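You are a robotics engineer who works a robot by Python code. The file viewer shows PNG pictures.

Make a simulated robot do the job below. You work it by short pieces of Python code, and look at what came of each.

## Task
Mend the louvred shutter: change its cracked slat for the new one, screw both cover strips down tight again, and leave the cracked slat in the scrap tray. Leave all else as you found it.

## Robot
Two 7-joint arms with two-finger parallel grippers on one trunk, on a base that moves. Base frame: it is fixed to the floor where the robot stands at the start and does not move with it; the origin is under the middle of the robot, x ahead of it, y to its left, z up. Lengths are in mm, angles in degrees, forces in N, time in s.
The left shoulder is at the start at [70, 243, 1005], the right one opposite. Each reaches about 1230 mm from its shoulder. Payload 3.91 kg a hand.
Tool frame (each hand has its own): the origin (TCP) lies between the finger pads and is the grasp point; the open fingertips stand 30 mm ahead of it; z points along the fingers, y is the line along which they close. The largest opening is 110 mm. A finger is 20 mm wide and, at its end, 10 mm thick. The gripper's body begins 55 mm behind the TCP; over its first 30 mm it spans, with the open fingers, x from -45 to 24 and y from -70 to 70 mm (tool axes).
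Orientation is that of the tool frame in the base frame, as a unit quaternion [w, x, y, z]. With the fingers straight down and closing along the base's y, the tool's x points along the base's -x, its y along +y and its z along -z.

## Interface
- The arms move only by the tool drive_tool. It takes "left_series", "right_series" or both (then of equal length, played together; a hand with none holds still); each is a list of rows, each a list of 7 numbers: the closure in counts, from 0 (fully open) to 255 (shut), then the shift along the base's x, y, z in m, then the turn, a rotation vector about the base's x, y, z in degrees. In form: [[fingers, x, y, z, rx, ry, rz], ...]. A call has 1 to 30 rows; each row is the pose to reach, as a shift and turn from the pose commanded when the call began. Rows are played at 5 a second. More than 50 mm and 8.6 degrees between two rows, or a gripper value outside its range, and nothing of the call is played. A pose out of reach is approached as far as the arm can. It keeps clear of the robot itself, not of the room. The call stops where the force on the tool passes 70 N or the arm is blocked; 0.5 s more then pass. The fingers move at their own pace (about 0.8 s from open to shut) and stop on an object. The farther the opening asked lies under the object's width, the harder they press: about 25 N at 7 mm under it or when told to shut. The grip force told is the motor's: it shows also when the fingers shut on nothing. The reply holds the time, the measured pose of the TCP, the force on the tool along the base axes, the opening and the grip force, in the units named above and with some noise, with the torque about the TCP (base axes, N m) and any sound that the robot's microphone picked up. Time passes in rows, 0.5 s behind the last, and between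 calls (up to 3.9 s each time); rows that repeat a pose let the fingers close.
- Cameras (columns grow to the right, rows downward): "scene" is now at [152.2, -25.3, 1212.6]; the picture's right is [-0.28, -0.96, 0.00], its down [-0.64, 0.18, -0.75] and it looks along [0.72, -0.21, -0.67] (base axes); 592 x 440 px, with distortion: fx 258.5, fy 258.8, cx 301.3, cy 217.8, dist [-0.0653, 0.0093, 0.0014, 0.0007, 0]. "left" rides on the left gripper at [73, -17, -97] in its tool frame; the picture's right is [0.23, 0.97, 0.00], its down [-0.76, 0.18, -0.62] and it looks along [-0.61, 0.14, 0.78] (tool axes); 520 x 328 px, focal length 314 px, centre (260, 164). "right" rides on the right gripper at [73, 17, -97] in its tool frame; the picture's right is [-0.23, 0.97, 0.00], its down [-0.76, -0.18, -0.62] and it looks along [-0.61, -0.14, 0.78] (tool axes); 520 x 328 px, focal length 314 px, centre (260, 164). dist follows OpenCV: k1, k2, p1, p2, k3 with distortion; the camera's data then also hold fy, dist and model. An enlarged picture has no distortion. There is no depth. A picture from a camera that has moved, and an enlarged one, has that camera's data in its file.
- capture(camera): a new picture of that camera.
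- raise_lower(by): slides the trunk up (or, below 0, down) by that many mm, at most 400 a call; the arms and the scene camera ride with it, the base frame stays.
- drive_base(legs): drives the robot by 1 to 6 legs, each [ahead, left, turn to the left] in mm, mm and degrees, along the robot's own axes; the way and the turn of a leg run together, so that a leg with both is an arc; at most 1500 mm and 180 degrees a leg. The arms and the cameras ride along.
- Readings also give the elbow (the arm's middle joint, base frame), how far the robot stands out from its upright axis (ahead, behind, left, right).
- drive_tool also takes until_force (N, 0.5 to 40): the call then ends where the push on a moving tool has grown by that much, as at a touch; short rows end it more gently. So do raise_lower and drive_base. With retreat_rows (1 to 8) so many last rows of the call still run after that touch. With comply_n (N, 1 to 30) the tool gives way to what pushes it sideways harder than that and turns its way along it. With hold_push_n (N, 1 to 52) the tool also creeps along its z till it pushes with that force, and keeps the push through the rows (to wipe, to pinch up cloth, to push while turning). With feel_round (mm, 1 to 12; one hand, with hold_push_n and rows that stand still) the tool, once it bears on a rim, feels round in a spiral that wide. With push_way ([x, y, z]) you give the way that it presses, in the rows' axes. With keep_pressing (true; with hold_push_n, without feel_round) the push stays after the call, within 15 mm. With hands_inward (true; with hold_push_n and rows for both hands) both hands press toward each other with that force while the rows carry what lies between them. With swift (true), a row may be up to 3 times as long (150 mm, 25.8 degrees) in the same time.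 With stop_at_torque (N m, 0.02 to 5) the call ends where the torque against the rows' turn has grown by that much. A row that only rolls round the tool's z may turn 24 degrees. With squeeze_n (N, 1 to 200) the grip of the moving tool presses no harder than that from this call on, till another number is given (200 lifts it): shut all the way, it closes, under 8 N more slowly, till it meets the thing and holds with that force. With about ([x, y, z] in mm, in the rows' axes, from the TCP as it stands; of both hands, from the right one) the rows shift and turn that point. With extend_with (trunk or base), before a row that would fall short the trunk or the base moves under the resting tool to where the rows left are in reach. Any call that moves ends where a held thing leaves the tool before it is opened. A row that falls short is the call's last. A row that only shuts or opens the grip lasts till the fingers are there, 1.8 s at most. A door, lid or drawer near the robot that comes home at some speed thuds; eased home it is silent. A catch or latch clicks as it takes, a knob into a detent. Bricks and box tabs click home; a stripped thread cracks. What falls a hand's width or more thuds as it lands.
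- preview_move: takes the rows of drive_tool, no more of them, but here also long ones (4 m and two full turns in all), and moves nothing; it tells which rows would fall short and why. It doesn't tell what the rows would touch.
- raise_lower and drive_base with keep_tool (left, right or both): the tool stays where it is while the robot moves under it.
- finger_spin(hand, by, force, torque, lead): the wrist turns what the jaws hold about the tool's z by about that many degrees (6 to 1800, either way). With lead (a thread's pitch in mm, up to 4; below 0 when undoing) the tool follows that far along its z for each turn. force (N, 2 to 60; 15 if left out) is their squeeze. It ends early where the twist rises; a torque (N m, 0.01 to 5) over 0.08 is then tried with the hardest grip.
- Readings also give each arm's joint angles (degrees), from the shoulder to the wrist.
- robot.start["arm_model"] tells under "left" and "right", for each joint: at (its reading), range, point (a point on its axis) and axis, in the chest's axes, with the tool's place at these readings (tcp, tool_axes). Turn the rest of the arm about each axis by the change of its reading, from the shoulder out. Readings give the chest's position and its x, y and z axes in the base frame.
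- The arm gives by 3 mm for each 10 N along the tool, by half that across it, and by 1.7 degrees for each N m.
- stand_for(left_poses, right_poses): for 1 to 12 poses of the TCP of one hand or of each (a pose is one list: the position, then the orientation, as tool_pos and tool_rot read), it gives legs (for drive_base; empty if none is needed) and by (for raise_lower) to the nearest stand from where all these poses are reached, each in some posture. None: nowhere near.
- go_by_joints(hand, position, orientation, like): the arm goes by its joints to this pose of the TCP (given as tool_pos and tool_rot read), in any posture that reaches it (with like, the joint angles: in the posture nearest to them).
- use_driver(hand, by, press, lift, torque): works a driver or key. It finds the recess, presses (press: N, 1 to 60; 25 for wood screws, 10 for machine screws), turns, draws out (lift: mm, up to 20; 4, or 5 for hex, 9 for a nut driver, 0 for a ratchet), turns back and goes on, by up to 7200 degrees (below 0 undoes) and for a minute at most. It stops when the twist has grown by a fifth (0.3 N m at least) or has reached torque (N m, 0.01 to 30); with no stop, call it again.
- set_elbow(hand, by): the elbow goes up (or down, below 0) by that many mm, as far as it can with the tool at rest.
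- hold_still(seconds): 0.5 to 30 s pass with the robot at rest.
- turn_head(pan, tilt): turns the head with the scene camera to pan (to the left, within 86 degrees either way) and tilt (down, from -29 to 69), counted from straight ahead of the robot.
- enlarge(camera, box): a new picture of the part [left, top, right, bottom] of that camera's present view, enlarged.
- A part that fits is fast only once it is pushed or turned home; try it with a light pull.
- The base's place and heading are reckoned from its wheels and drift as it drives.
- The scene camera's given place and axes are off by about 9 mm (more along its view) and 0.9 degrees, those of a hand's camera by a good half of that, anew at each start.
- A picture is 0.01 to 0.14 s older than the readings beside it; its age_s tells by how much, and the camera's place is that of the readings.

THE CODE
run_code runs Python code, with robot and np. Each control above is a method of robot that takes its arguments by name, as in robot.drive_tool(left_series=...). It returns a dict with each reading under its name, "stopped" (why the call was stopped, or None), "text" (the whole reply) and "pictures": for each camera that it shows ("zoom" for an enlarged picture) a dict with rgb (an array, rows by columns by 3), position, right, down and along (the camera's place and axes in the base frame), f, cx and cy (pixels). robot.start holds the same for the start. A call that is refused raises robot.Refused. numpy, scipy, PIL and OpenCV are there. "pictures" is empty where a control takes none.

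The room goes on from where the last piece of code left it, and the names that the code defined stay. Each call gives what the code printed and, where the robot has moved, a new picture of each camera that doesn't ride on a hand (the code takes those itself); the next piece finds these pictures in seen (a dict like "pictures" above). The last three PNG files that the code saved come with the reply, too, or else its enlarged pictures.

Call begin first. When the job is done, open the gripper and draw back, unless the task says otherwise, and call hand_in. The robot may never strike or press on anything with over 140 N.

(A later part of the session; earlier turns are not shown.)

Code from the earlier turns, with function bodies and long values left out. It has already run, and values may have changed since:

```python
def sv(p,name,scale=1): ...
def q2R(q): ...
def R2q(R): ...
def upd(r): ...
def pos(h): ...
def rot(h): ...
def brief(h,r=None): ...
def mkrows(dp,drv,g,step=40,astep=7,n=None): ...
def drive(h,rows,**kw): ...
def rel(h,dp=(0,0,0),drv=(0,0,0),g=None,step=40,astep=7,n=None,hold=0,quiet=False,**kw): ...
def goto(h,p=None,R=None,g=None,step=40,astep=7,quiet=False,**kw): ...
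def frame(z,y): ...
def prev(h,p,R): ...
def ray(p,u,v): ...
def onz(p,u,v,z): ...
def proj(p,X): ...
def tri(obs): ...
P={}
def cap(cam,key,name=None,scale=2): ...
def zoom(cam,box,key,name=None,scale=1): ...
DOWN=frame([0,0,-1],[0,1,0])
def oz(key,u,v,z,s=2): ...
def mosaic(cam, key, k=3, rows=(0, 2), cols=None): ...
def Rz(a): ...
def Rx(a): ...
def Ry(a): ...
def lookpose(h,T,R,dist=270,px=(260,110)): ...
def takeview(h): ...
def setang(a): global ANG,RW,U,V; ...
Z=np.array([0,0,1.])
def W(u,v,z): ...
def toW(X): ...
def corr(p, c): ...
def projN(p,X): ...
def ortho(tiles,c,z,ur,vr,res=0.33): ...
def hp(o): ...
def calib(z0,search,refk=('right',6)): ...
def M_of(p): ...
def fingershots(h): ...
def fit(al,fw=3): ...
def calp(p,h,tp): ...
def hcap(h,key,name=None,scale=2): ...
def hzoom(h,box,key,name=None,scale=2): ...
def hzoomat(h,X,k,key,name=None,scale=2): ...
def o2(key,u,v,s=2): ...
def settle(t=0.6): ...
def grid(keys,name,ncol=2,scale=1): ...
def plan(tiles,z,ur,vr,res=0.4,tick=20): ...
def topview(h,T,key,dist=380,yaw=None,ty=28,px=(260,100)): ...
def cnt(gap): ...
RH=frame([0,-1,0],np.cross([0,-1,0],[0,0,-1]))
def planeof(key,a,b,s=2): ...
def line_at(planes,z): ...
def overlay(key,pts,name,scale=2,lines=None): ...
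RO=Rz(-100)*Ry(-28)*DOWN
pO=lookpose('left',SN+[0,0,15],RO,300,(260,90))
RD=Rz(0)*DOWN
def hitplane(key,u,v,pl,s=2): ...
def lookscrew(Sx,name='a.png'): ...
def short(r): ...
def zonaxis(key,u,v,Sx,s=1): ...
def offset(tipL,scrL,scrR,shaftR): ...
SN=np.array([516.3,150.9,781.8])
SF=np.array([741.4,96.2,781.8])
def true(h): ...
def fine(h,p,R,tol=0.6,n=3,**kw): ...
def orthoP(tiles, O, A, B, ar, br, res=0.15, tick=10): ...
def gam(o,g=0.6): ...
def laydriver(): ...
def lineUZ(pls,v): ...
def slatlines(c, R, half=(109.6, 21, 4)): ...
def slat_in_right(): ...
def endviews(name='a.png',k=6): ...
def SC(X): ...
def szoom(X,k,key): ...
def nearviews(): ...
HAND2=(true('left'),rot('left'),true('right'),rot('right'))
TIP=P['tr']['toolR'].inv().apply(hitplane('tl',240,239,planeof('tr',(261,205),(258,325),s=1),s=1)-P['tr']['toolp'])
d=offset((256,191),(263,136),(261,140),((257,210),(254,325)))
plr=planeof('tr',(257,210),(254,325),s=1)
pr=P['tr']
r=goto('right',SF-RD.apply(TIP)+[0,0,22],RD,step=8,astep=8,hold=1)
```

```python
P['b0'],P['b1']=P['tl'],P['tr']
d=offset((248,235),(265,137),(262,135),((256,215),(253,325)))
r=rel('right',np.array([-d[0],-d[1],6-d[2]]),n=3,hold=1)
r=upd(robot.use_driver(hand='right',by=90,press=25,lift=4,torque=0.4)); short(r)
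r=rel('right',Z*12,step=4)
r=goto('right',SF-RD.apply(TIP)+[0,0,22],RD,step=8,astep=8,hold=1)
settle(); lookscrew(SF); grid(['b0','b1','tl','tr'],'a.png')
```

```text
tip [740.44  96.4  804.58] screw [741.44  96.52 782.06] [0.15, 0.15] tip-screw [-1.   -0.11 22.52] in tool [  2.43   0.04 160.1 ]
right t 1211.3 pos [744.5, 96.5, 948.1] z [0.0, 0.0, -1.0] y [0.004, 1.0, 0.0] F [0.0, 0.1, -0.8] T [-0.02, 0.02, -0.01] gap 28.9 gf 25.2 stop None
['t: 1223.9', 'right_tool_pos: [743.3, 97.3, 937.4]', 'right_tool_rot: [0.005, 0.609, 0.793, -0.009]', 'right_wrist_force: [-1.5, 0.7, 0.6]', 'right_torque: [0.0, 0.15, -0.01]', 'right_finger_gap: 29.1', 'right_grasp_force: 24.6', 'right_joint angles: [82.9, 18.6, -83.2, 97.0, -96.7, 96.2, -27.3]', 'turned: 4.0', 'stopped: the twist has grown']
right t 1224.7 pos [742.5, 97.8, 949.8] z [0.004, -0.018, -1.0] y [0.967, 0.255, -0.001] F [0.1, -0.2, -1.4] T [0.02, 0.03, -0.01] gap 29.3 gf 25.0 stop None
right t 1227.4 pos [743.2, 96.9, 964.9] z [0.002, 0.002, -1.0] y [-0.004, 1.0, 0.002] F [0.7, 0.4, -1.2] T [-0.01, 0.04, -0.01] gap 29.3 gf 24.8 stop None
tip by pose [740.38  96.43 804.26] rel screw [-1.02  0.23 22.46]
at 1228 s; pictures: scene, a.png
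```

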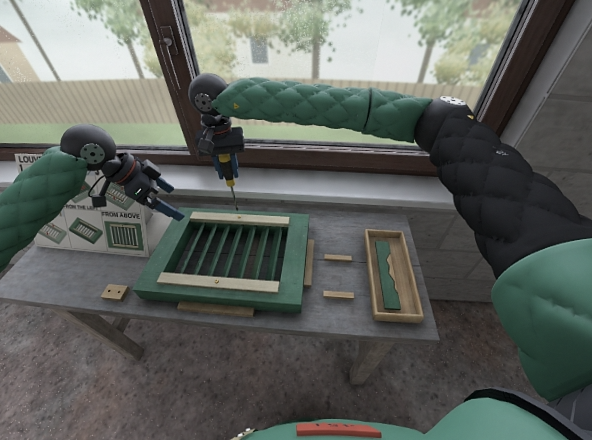

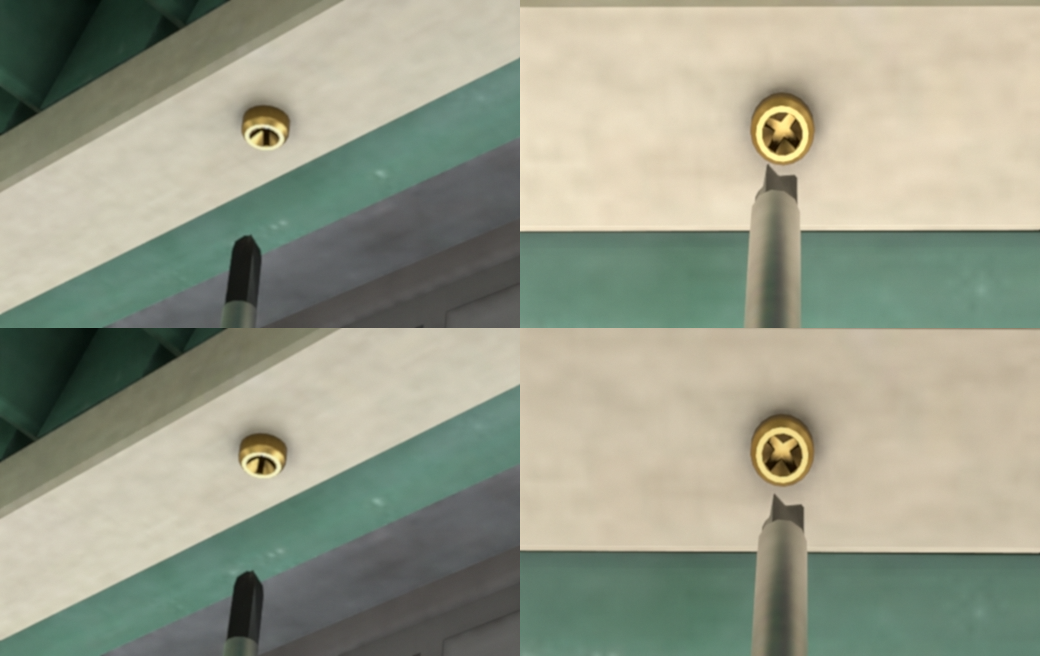

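```python
d=offset((249,243),(262,137),(262,127),((262,215),(259,325)))
TIP=P['tr']['toolR'].inv().apply(hitplane('tl',249,243,planeof('tr',(262,215),(259,325),s=1),s=1)-P['tr']['toolp'])
r=rel('right',Z*20,step=15)
r=goto('left',pO+[5,50,10],RO)
r=goto('right',SN-RD.apply(TIP)+[0,0,40],RD,step=25)
r=goto('right',SN-RD.apply(TIP)+[0,0,20],RD,step=8,hold=1)
settle(); lookscrew(SN)
```

```text
tip [741.02  96.85 806.24] screw [741.32  96.35 781.99] [0.15, 0.15] tip-screw [-0.3   0.5  24.25] in tool [  2.68   0.11 159.1 ]
right t 1228.8 pos [742.9, 97.1, 985.3] z [0.002, 0.002, -1.0] y [-0.002, 1.0, 0.002] F [-0.2, -0.3, -1.0] T [-0.01, -0.04, -0.01] gap 29.3 gf 25.3 stop None
left t 1230.3 pos [531.7, 328.3, 938.1] z [-0.077, -0.463, -0.883] y [0.985, -0.172, 0.004] F [0.0, -0.3, 0.2] T [-0.01, 0.01, 0.01] gap 109.8 gf 0.0 stop None
right t 1232.8 pos [520.8, 150.3, 980.6] z [-0.004, 0.002, -1.0] y [-0.004, 1.0, 0.002] F [1.0, 0.0, -1.0] T [-0.02, 0.05, 0.03] gap 29.3 gf 25.1 stop None
right t 1233.7 pos [517.6, 150.1, 961.8] z [0.004, -0.002, -1.0] y [-0.004, 1.0, -0.002] F [0.9, -0.4, -0.6] T [0.0, 0.01, 0.03] gap 29.3 gf 25.5 stop None
tip by pose [514.98 149.   803.72] rel screw [-1.32 -1.9  21.92]
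at 1234 s; pictures: scene, a.png
```

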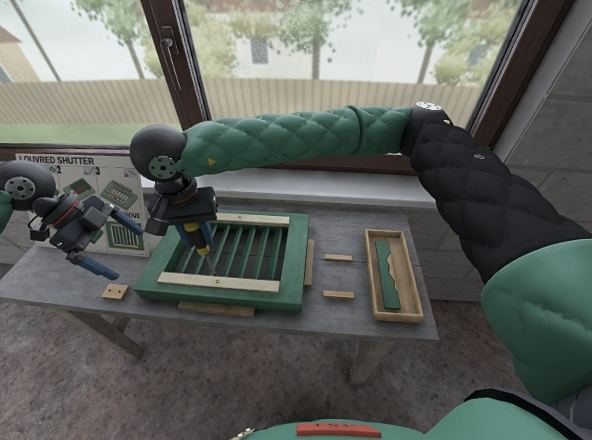

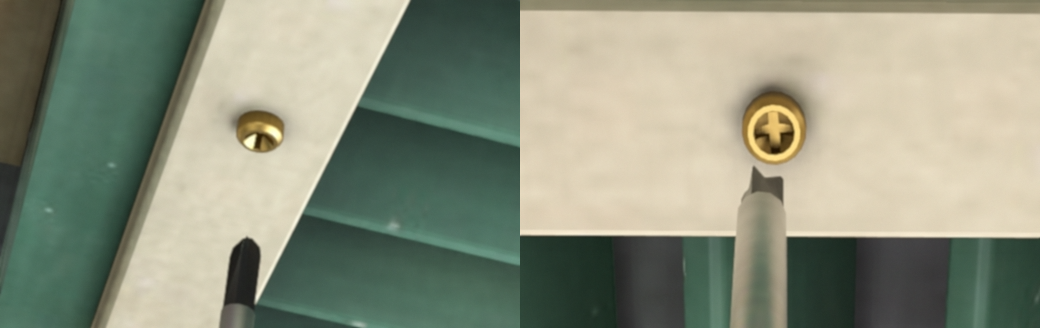

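```python
P['b0'],P['b1']=P['tl'],P['tr']
d=offset((247,237),(260,140),(253,133),((242,215),(238.5,325)))
r=rel('right',np.array([-d[0],-d[1],6-d[2]]),n=3,hold=1)
r=upd(robot.use_driver(hand='right',by=90,press=25,lift=4,torque=0.4)); short(r)
r=rel('right',Z*12,step=4)
r=goto('right',SN-RD.apply(TIP)+[0,0,22],RD,step=8,astep=8,hold=1)
settle(); lookscrew(SN); grid(['b0','b1','tl','tr'],'a.png')
```

```text
tip [515.45 149.02 803.13] screw [515.72 150.14 782.18] [0.17, 0.17] tip-screw [-0.27 -1.12 20.95] in tool [  2.22   0.12 159.69]
right t 1235.2 pos [516.5, 152.1, 947.4] z [0.002, -0.002, -1.0] y [-0.004, 1.0, -0.002] F [-0.6, -0.1, -0.1] T [-0.02, -0.02, 0.03] gap 29.3 gf 24.7 stop None
['t: 1252.6', 'right_tool_pos: [518.1, 153.3, 939.2]', 'right_tool_rot: [0.005, 0.318, 0.948, -0.004]', 'right_wrist_force: [-0.9, -0.4, -0.4]', 'right_torque: [-0.01, 0.0, 0.02]', 'right_finger_gap: 29.0', 'right_grasp_force: 25.1', 'right_joint angles: [82.1, 14.1, -85.3, 119.8, -96.1, 96.8, -38.1]', 'turned: 4.0', 'stopped: the twist has grown']
right t 1253.5 pos [515.2, 152.8, 949.9] z [0.011, -0.01, -1.0] y [0.602, 0.799, -0.001] F [-0.4, -0.1, -1.5] T [-0.03, -0.02, 0.0] gap 29.0 gf 25.4 stop None
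right t 1254.9 pos [519.7, 150.7, 961.1] z [-0.008, -0.002, -1.0] y [0.004, 1.0, -0.002] F [0.5, -0.4, -1.1] T [0.01, -0.03, -0.01] gap 29.0 gf 25.0 stop None
tip by pose [515.59 150.   802.89] rel screw [-0.71 -0.9  21.09]
at 1256 s; pictures: scene, a.png
```

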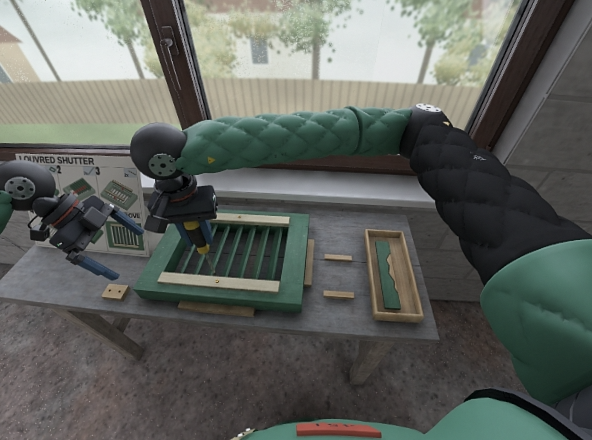

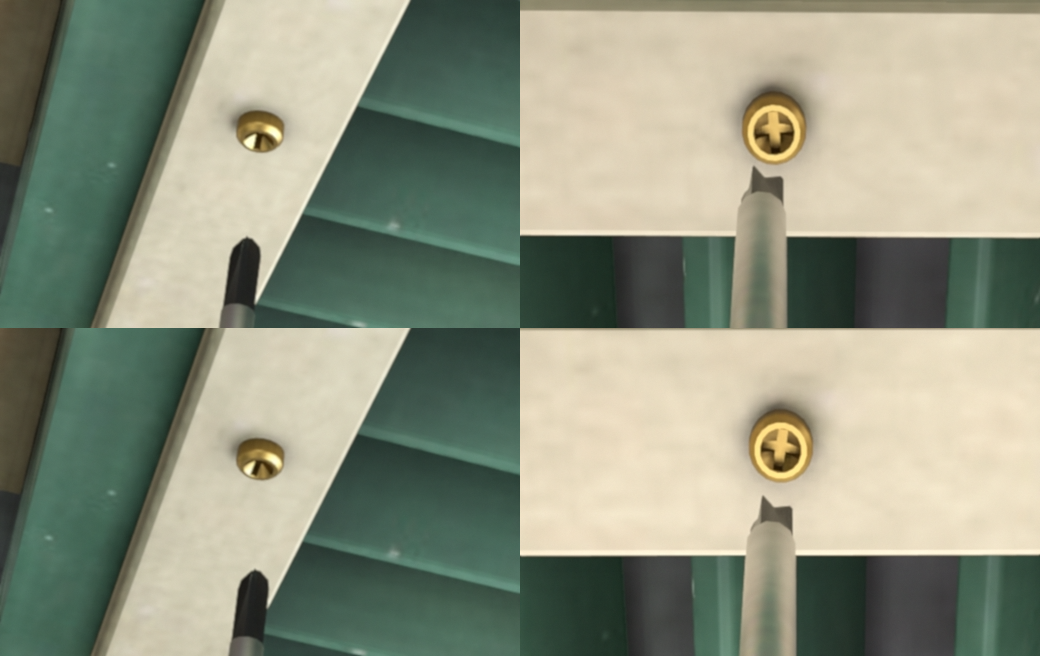

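```python
r=rel('right',Z*40,step=20)
r=goto('right',HAND2[2],HAND2[3],step=25)
r=goto('left',[600,300,1000],RH,g=cnt(56))
r=goto('left',HAND2[0]+[0,110,0],HAND2[1])
r=goto('left',HAND2[0]+[0,50,0],HAND2[1],step=15,until_force=5)
settle()
hcap('left','hl','a.png'); hcap('right','hr'); print(P['hl']['toolp'],P['hr']['toolp'],HAND2[0],HAND2[2])
zoom('scene',[190,120,320,240],'t3','c.png',1.5)
```

```text
right t 1256.3 pos [519.3, 150.5, 1002.7] z [-0.004, 0.0, -1.0] y [0.004, 1.0, -0.0] F [0.0, 0.4, -0.5] T [0.0, 0.01, -0.01] gap 28.9 gf 25.1 stop None
right t 1258.2 pos [620.6, 19.9, 1009.0] z [0.016, 0.036, -0.999] y [-0.006, 0.999, 0.036] F [0.3, -0.3, -0.3] T [-0.04, 0.01, 0.0] gap 29.1 gf 24.5 stop None
left t 1260.4 pos [598.6, 299.7, 1000.4] z [0.001, -1.0, 0.001] y [1.0, 0.001, 0.005] F [0.2, -0.6, 0.9] T [-0.01, 0.04, 0.01] gap 56.1 gf 0.1 stop None
left t 1261.6 pos [619.7, 153.0, 961.6] z [-0.005, -1.0, 0.005] y [1.0, -0.005, -0.007] F [0.3, -0.2, 0.0] T [-0.02, -0.01, 0.01] gap 56.1 gf 0.1 stop None
left t 1264.3 pos [622.0, 93.7, 961.2] z [-0.004, -1.0, 0.008] y [1.0, -0.004, 0.0] F [0.3, 1.2, -0.4] T [0.0, 0.01, 0.01] gap 56.1 gf 0.0 stop None
[621.98  93.83 962.03] [ 620.73   19.78 1009.06] [620.95  43.75 961.74] [ 621.06   20.78 1008.28]
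at 1265 s; pictures: scene, a.png, c.png
```

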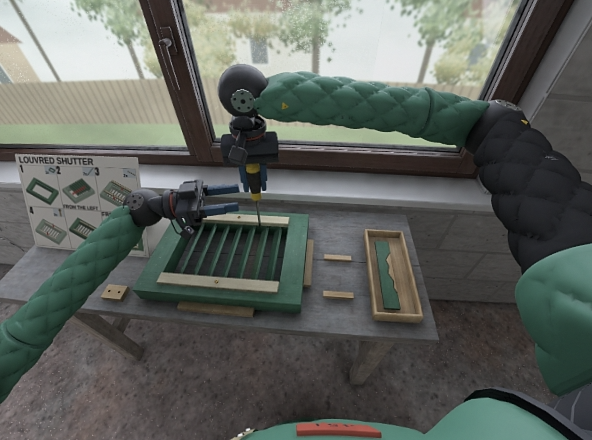

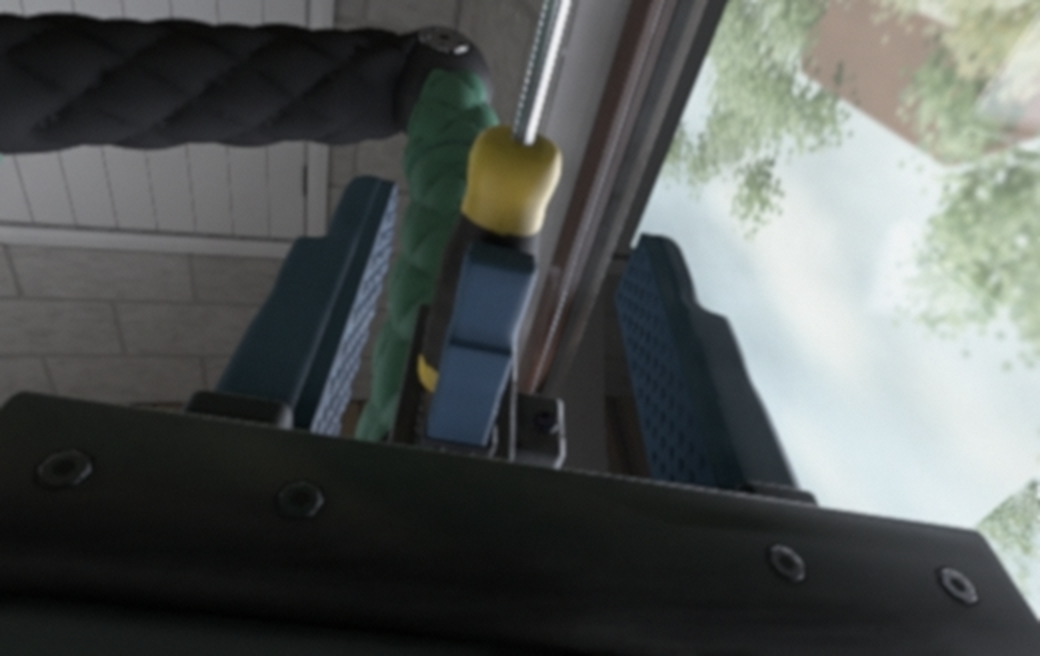

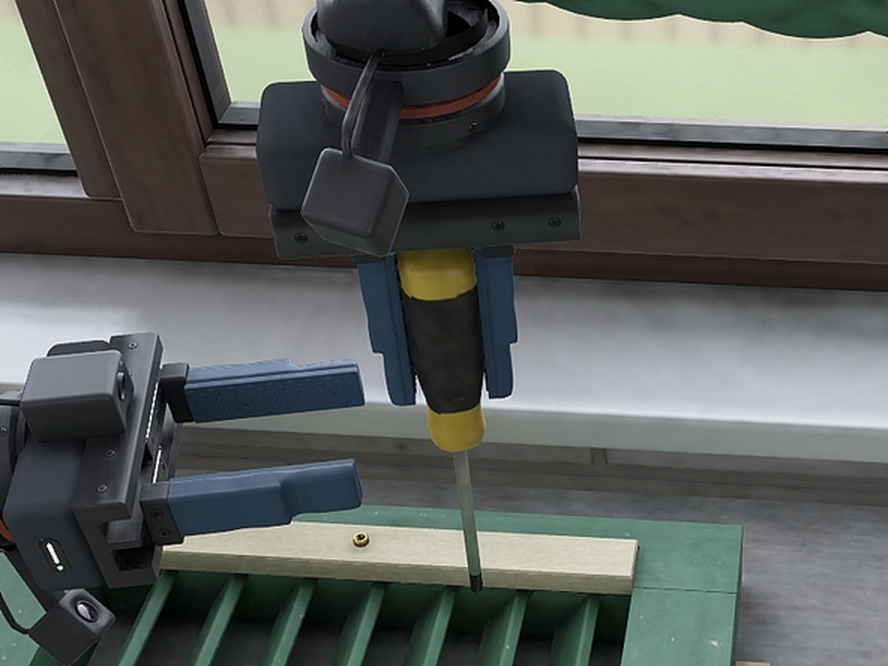

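```python
r=rel('left',[0,-51,2.8],step=10,until_force=5); assert not r['stopped']
r=rel('left',g=cnt(36),n=1,hold=2)
r=rel('left',g=255,n=1,hold=4); brief('right'); hcap('left','u1')
assert 24<r['left_finger_gap']<31
r=rel('right',g=cnt(56),n=1,hold=3)
r=rel('right',-rot('right').apply([0,0,1])*105,step=15)
hcap('left','u2')
r=laydriver()
if not r['stopped']: r=rel('left',-Z*4,n=5,until_force=3)
grid(['u1','u2','t1','pick0'],'a.png'); zoom('scene',[20,220,150,320],'t3','b.png',1.5)
```

```text
left t 1267.4 pos [621.8, 42.9, 964.3] z [-0.004, -1.0, 0.006] y [1.0, -0.004, 0.002] F [-0.2, -0.2, -0.1] T [0.02, 0.01, -0.02] gap 56.1 gf 0.2 stop None
left t 1268.6 pos [621.7, 43.4, 964.4] z [-0.003, -1.0, 0.009] y [1.0, -0.003, -0.001] F [0.1, 0.4, -0.4] T [0.02, -0.01, -0.01] gap 35.9 gf 0.2 stop None
left t 1270.0 pos [622.1, 44.0, 964.4] z [-0.006, -1.0, 0.008] y [1.0, -0.006, -0.002] F [-0.6, -0.2, 0.5] T [-0.05, 0.03, 0.02] gap 26.8 gf 24.9 stop None
right t 1270.0 pos [620.6, 20.2, 1008.9] z [0.014, 0.036, -0.999] y [-0.002, 0.999, 0.036] F [0.5, 0.1, -1.6] T [-0.01, -0.04, -0.01] gap 29.1 gf 25.2 stop None
right t 1271.4 pos [620.4, 19.4, 1008.5] z [0.014, 0.036, -0.999] y [-0.002, 0.999, 0.036] F [0.4, 0.0, -0.5] T [0.03, -0.01, 0.0] gap 56.0 gf 0.1 stop None
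right t 1274.0 pos [620.5, 17.5, 1114.0] z [0.014, 0.036, -0.999] y [-0.002, 0.999, 0.036] F [0.1, -0.2, -0.7] T [-0.01, 0.01, -0.02] gap 56.0 gf 0.0 stop None
left t 1290.9 pos [645.7, 587.6, 766.4] z [0.0, 0.088, -0.996] y [-1.0, 0.004, 0.0] F [0.1, 0.1, -1.4] T [0.02, 0.01, 0.0] gap 26.8 gf 25.3 stop None
left t 1294.3 pos [644.7, 586.6, 751.9] z [0.0, 0.088, -0.996] y [-1.0, 0.004, 0.0] F [0.3, 0.6, -0.5] T [0.03, -0.02, -0.02] gap 26.8 gf 24.7 stop stopped in row 14 (left hand): the force on the tool changed by as much as was asked; the commanded pose now lies on the row's line, as far along as the tool got
at 1294 s; pictures: scene, a.png, b.png
```

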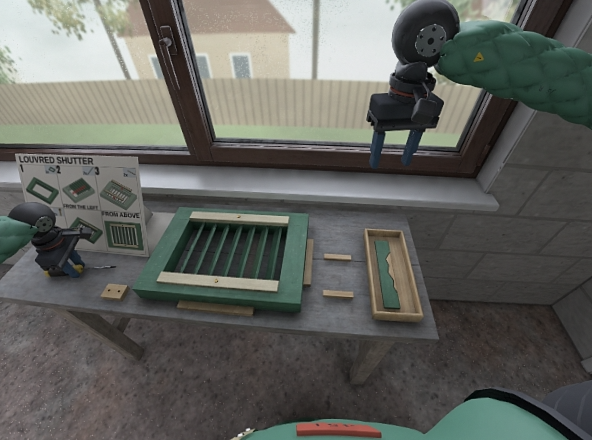

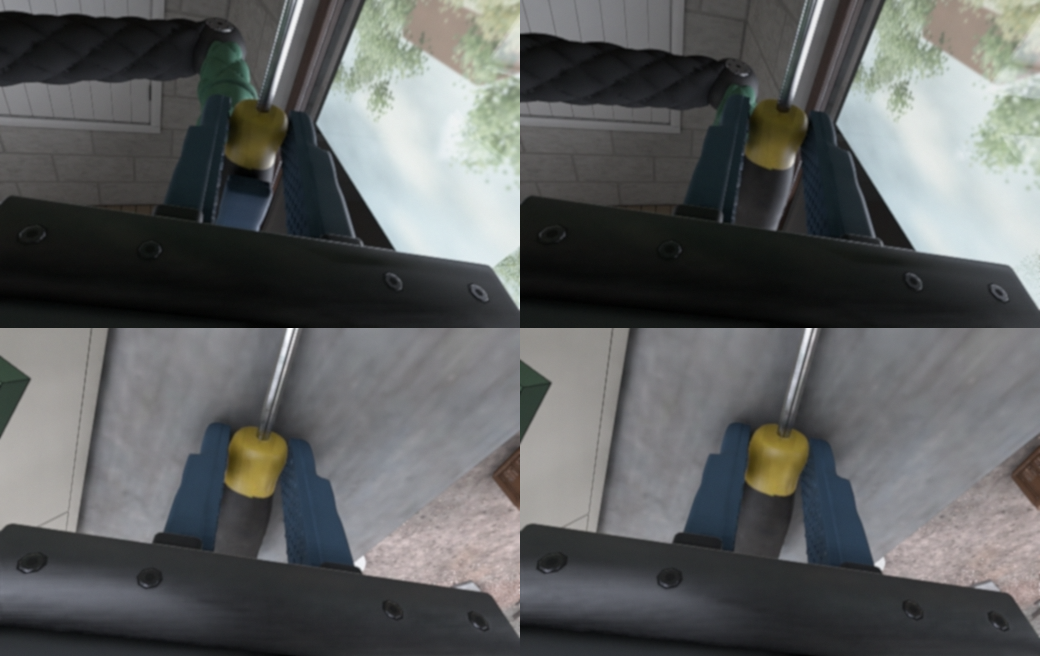

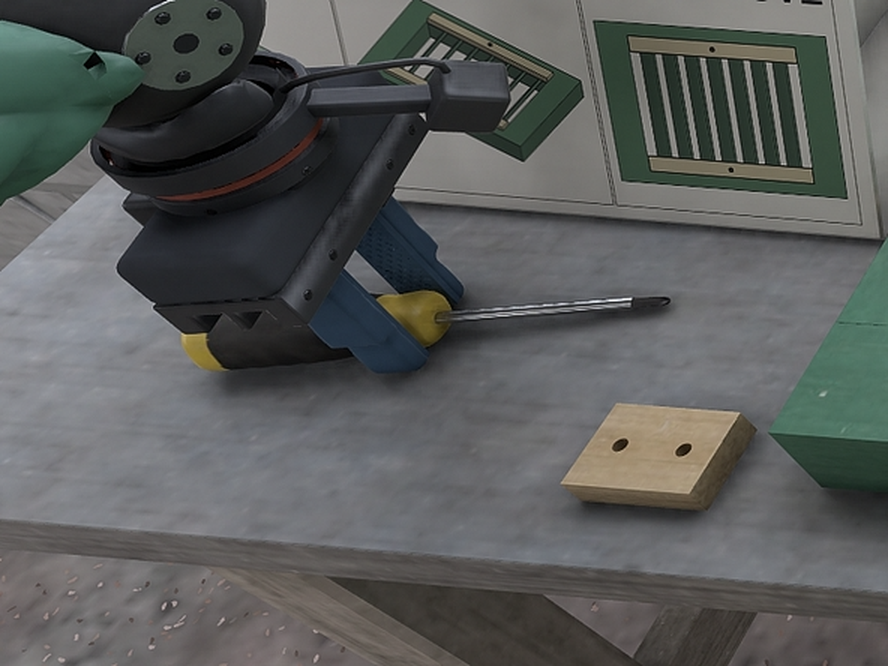

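```python
r=rel('left',g=cnt(56),n=1,hold=4)
r=rel('left',Z*60,step=10)
r=goto('left',[560,500,950],DOWN,g=0)
r=goto('left',[450,480,1100],DOWN)
r=goto('right',[480,-450,1120],DOWN,g=0)
settle(2)
zoom('scene',[125,190,325,325],'f1','a.png',2)
zoom('scene',[300,200,460,340],'f2'); zoom('scene',[0,145,170,315],'f3'); grid(['f3','f2'],'b.png')
```

```text
left t 1295.9 pos [644.6, 586.7, 752.1] z [-0.003, 0.076, -0.997] y [-1.0, 0.007, 0.003] F [0.0, -0.3, -0.4] T [0.0, -0.01, -0.01] gap 56.4 gf 0.1 stop None
left t 1297.5 pos [646.0, 587.2, 813.6] z [-0.003, 0.076, -0.997] y [-1.0, 0.007, 0.003] F [-0.1, 0.2, 0.5] T [-0.02, -0.02, -0.02] gap 56.4 gf 0.1 stop None
left t 1300.6 pos [559.2, 498.9, 950.8] z [0.004, 0.004, -1.0] y [0.004, 1.0, 0.004] F [-0.5, -1.0, -0.9] T [-0.01, 0.01, 0.04] gap 109.8 gf 0.1 stop None
left t 1302.6 pos [449.2, 480.6, 1098.1] z [0.004, -0.004, -1.0] y [-0.008, 1.0, -0.004] F [-0.8, 0.0, 0.0] T [0.01, -0.02, -0.01] gap 109.8 gf 0.1 stop None
right t 1304.3 pos [480.6, -452.4, 1119.4] z [0.004, 0.002, -1.0] y [-0.004, 1.0, 0.002] F [-0.3, 0.2, 0.3] T [0.0, 0.02, 0.02] gap 109.6 gf 0.1 stop None
at 1306 s; pictures: scene, a.png, b.png
```

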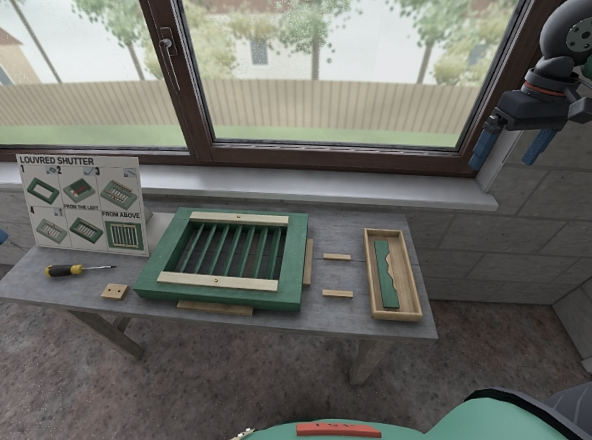

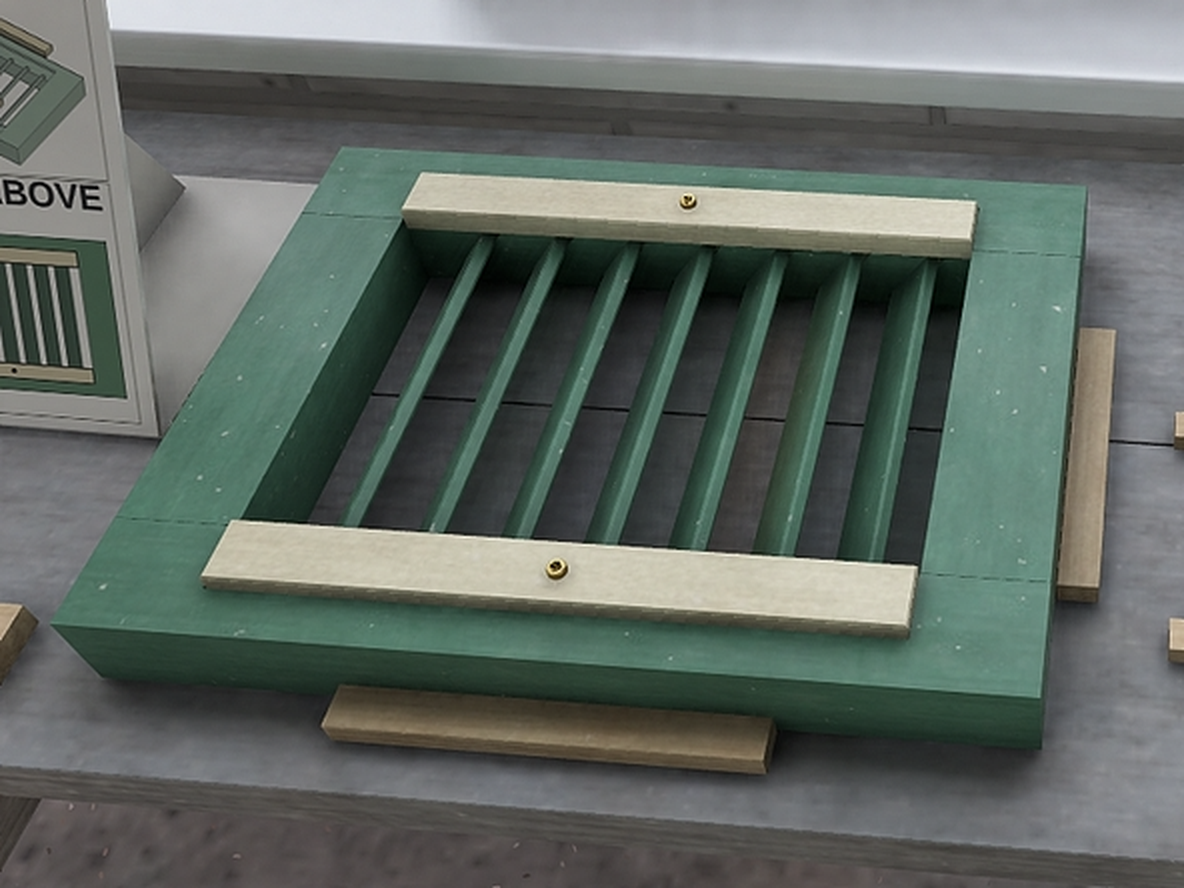

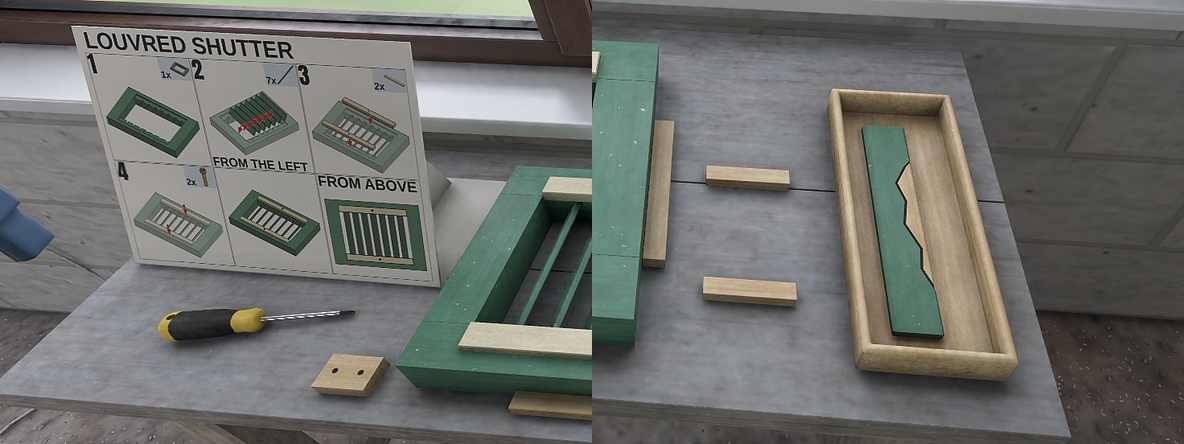

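Request:
hand_in()

```text
Handed in.
```

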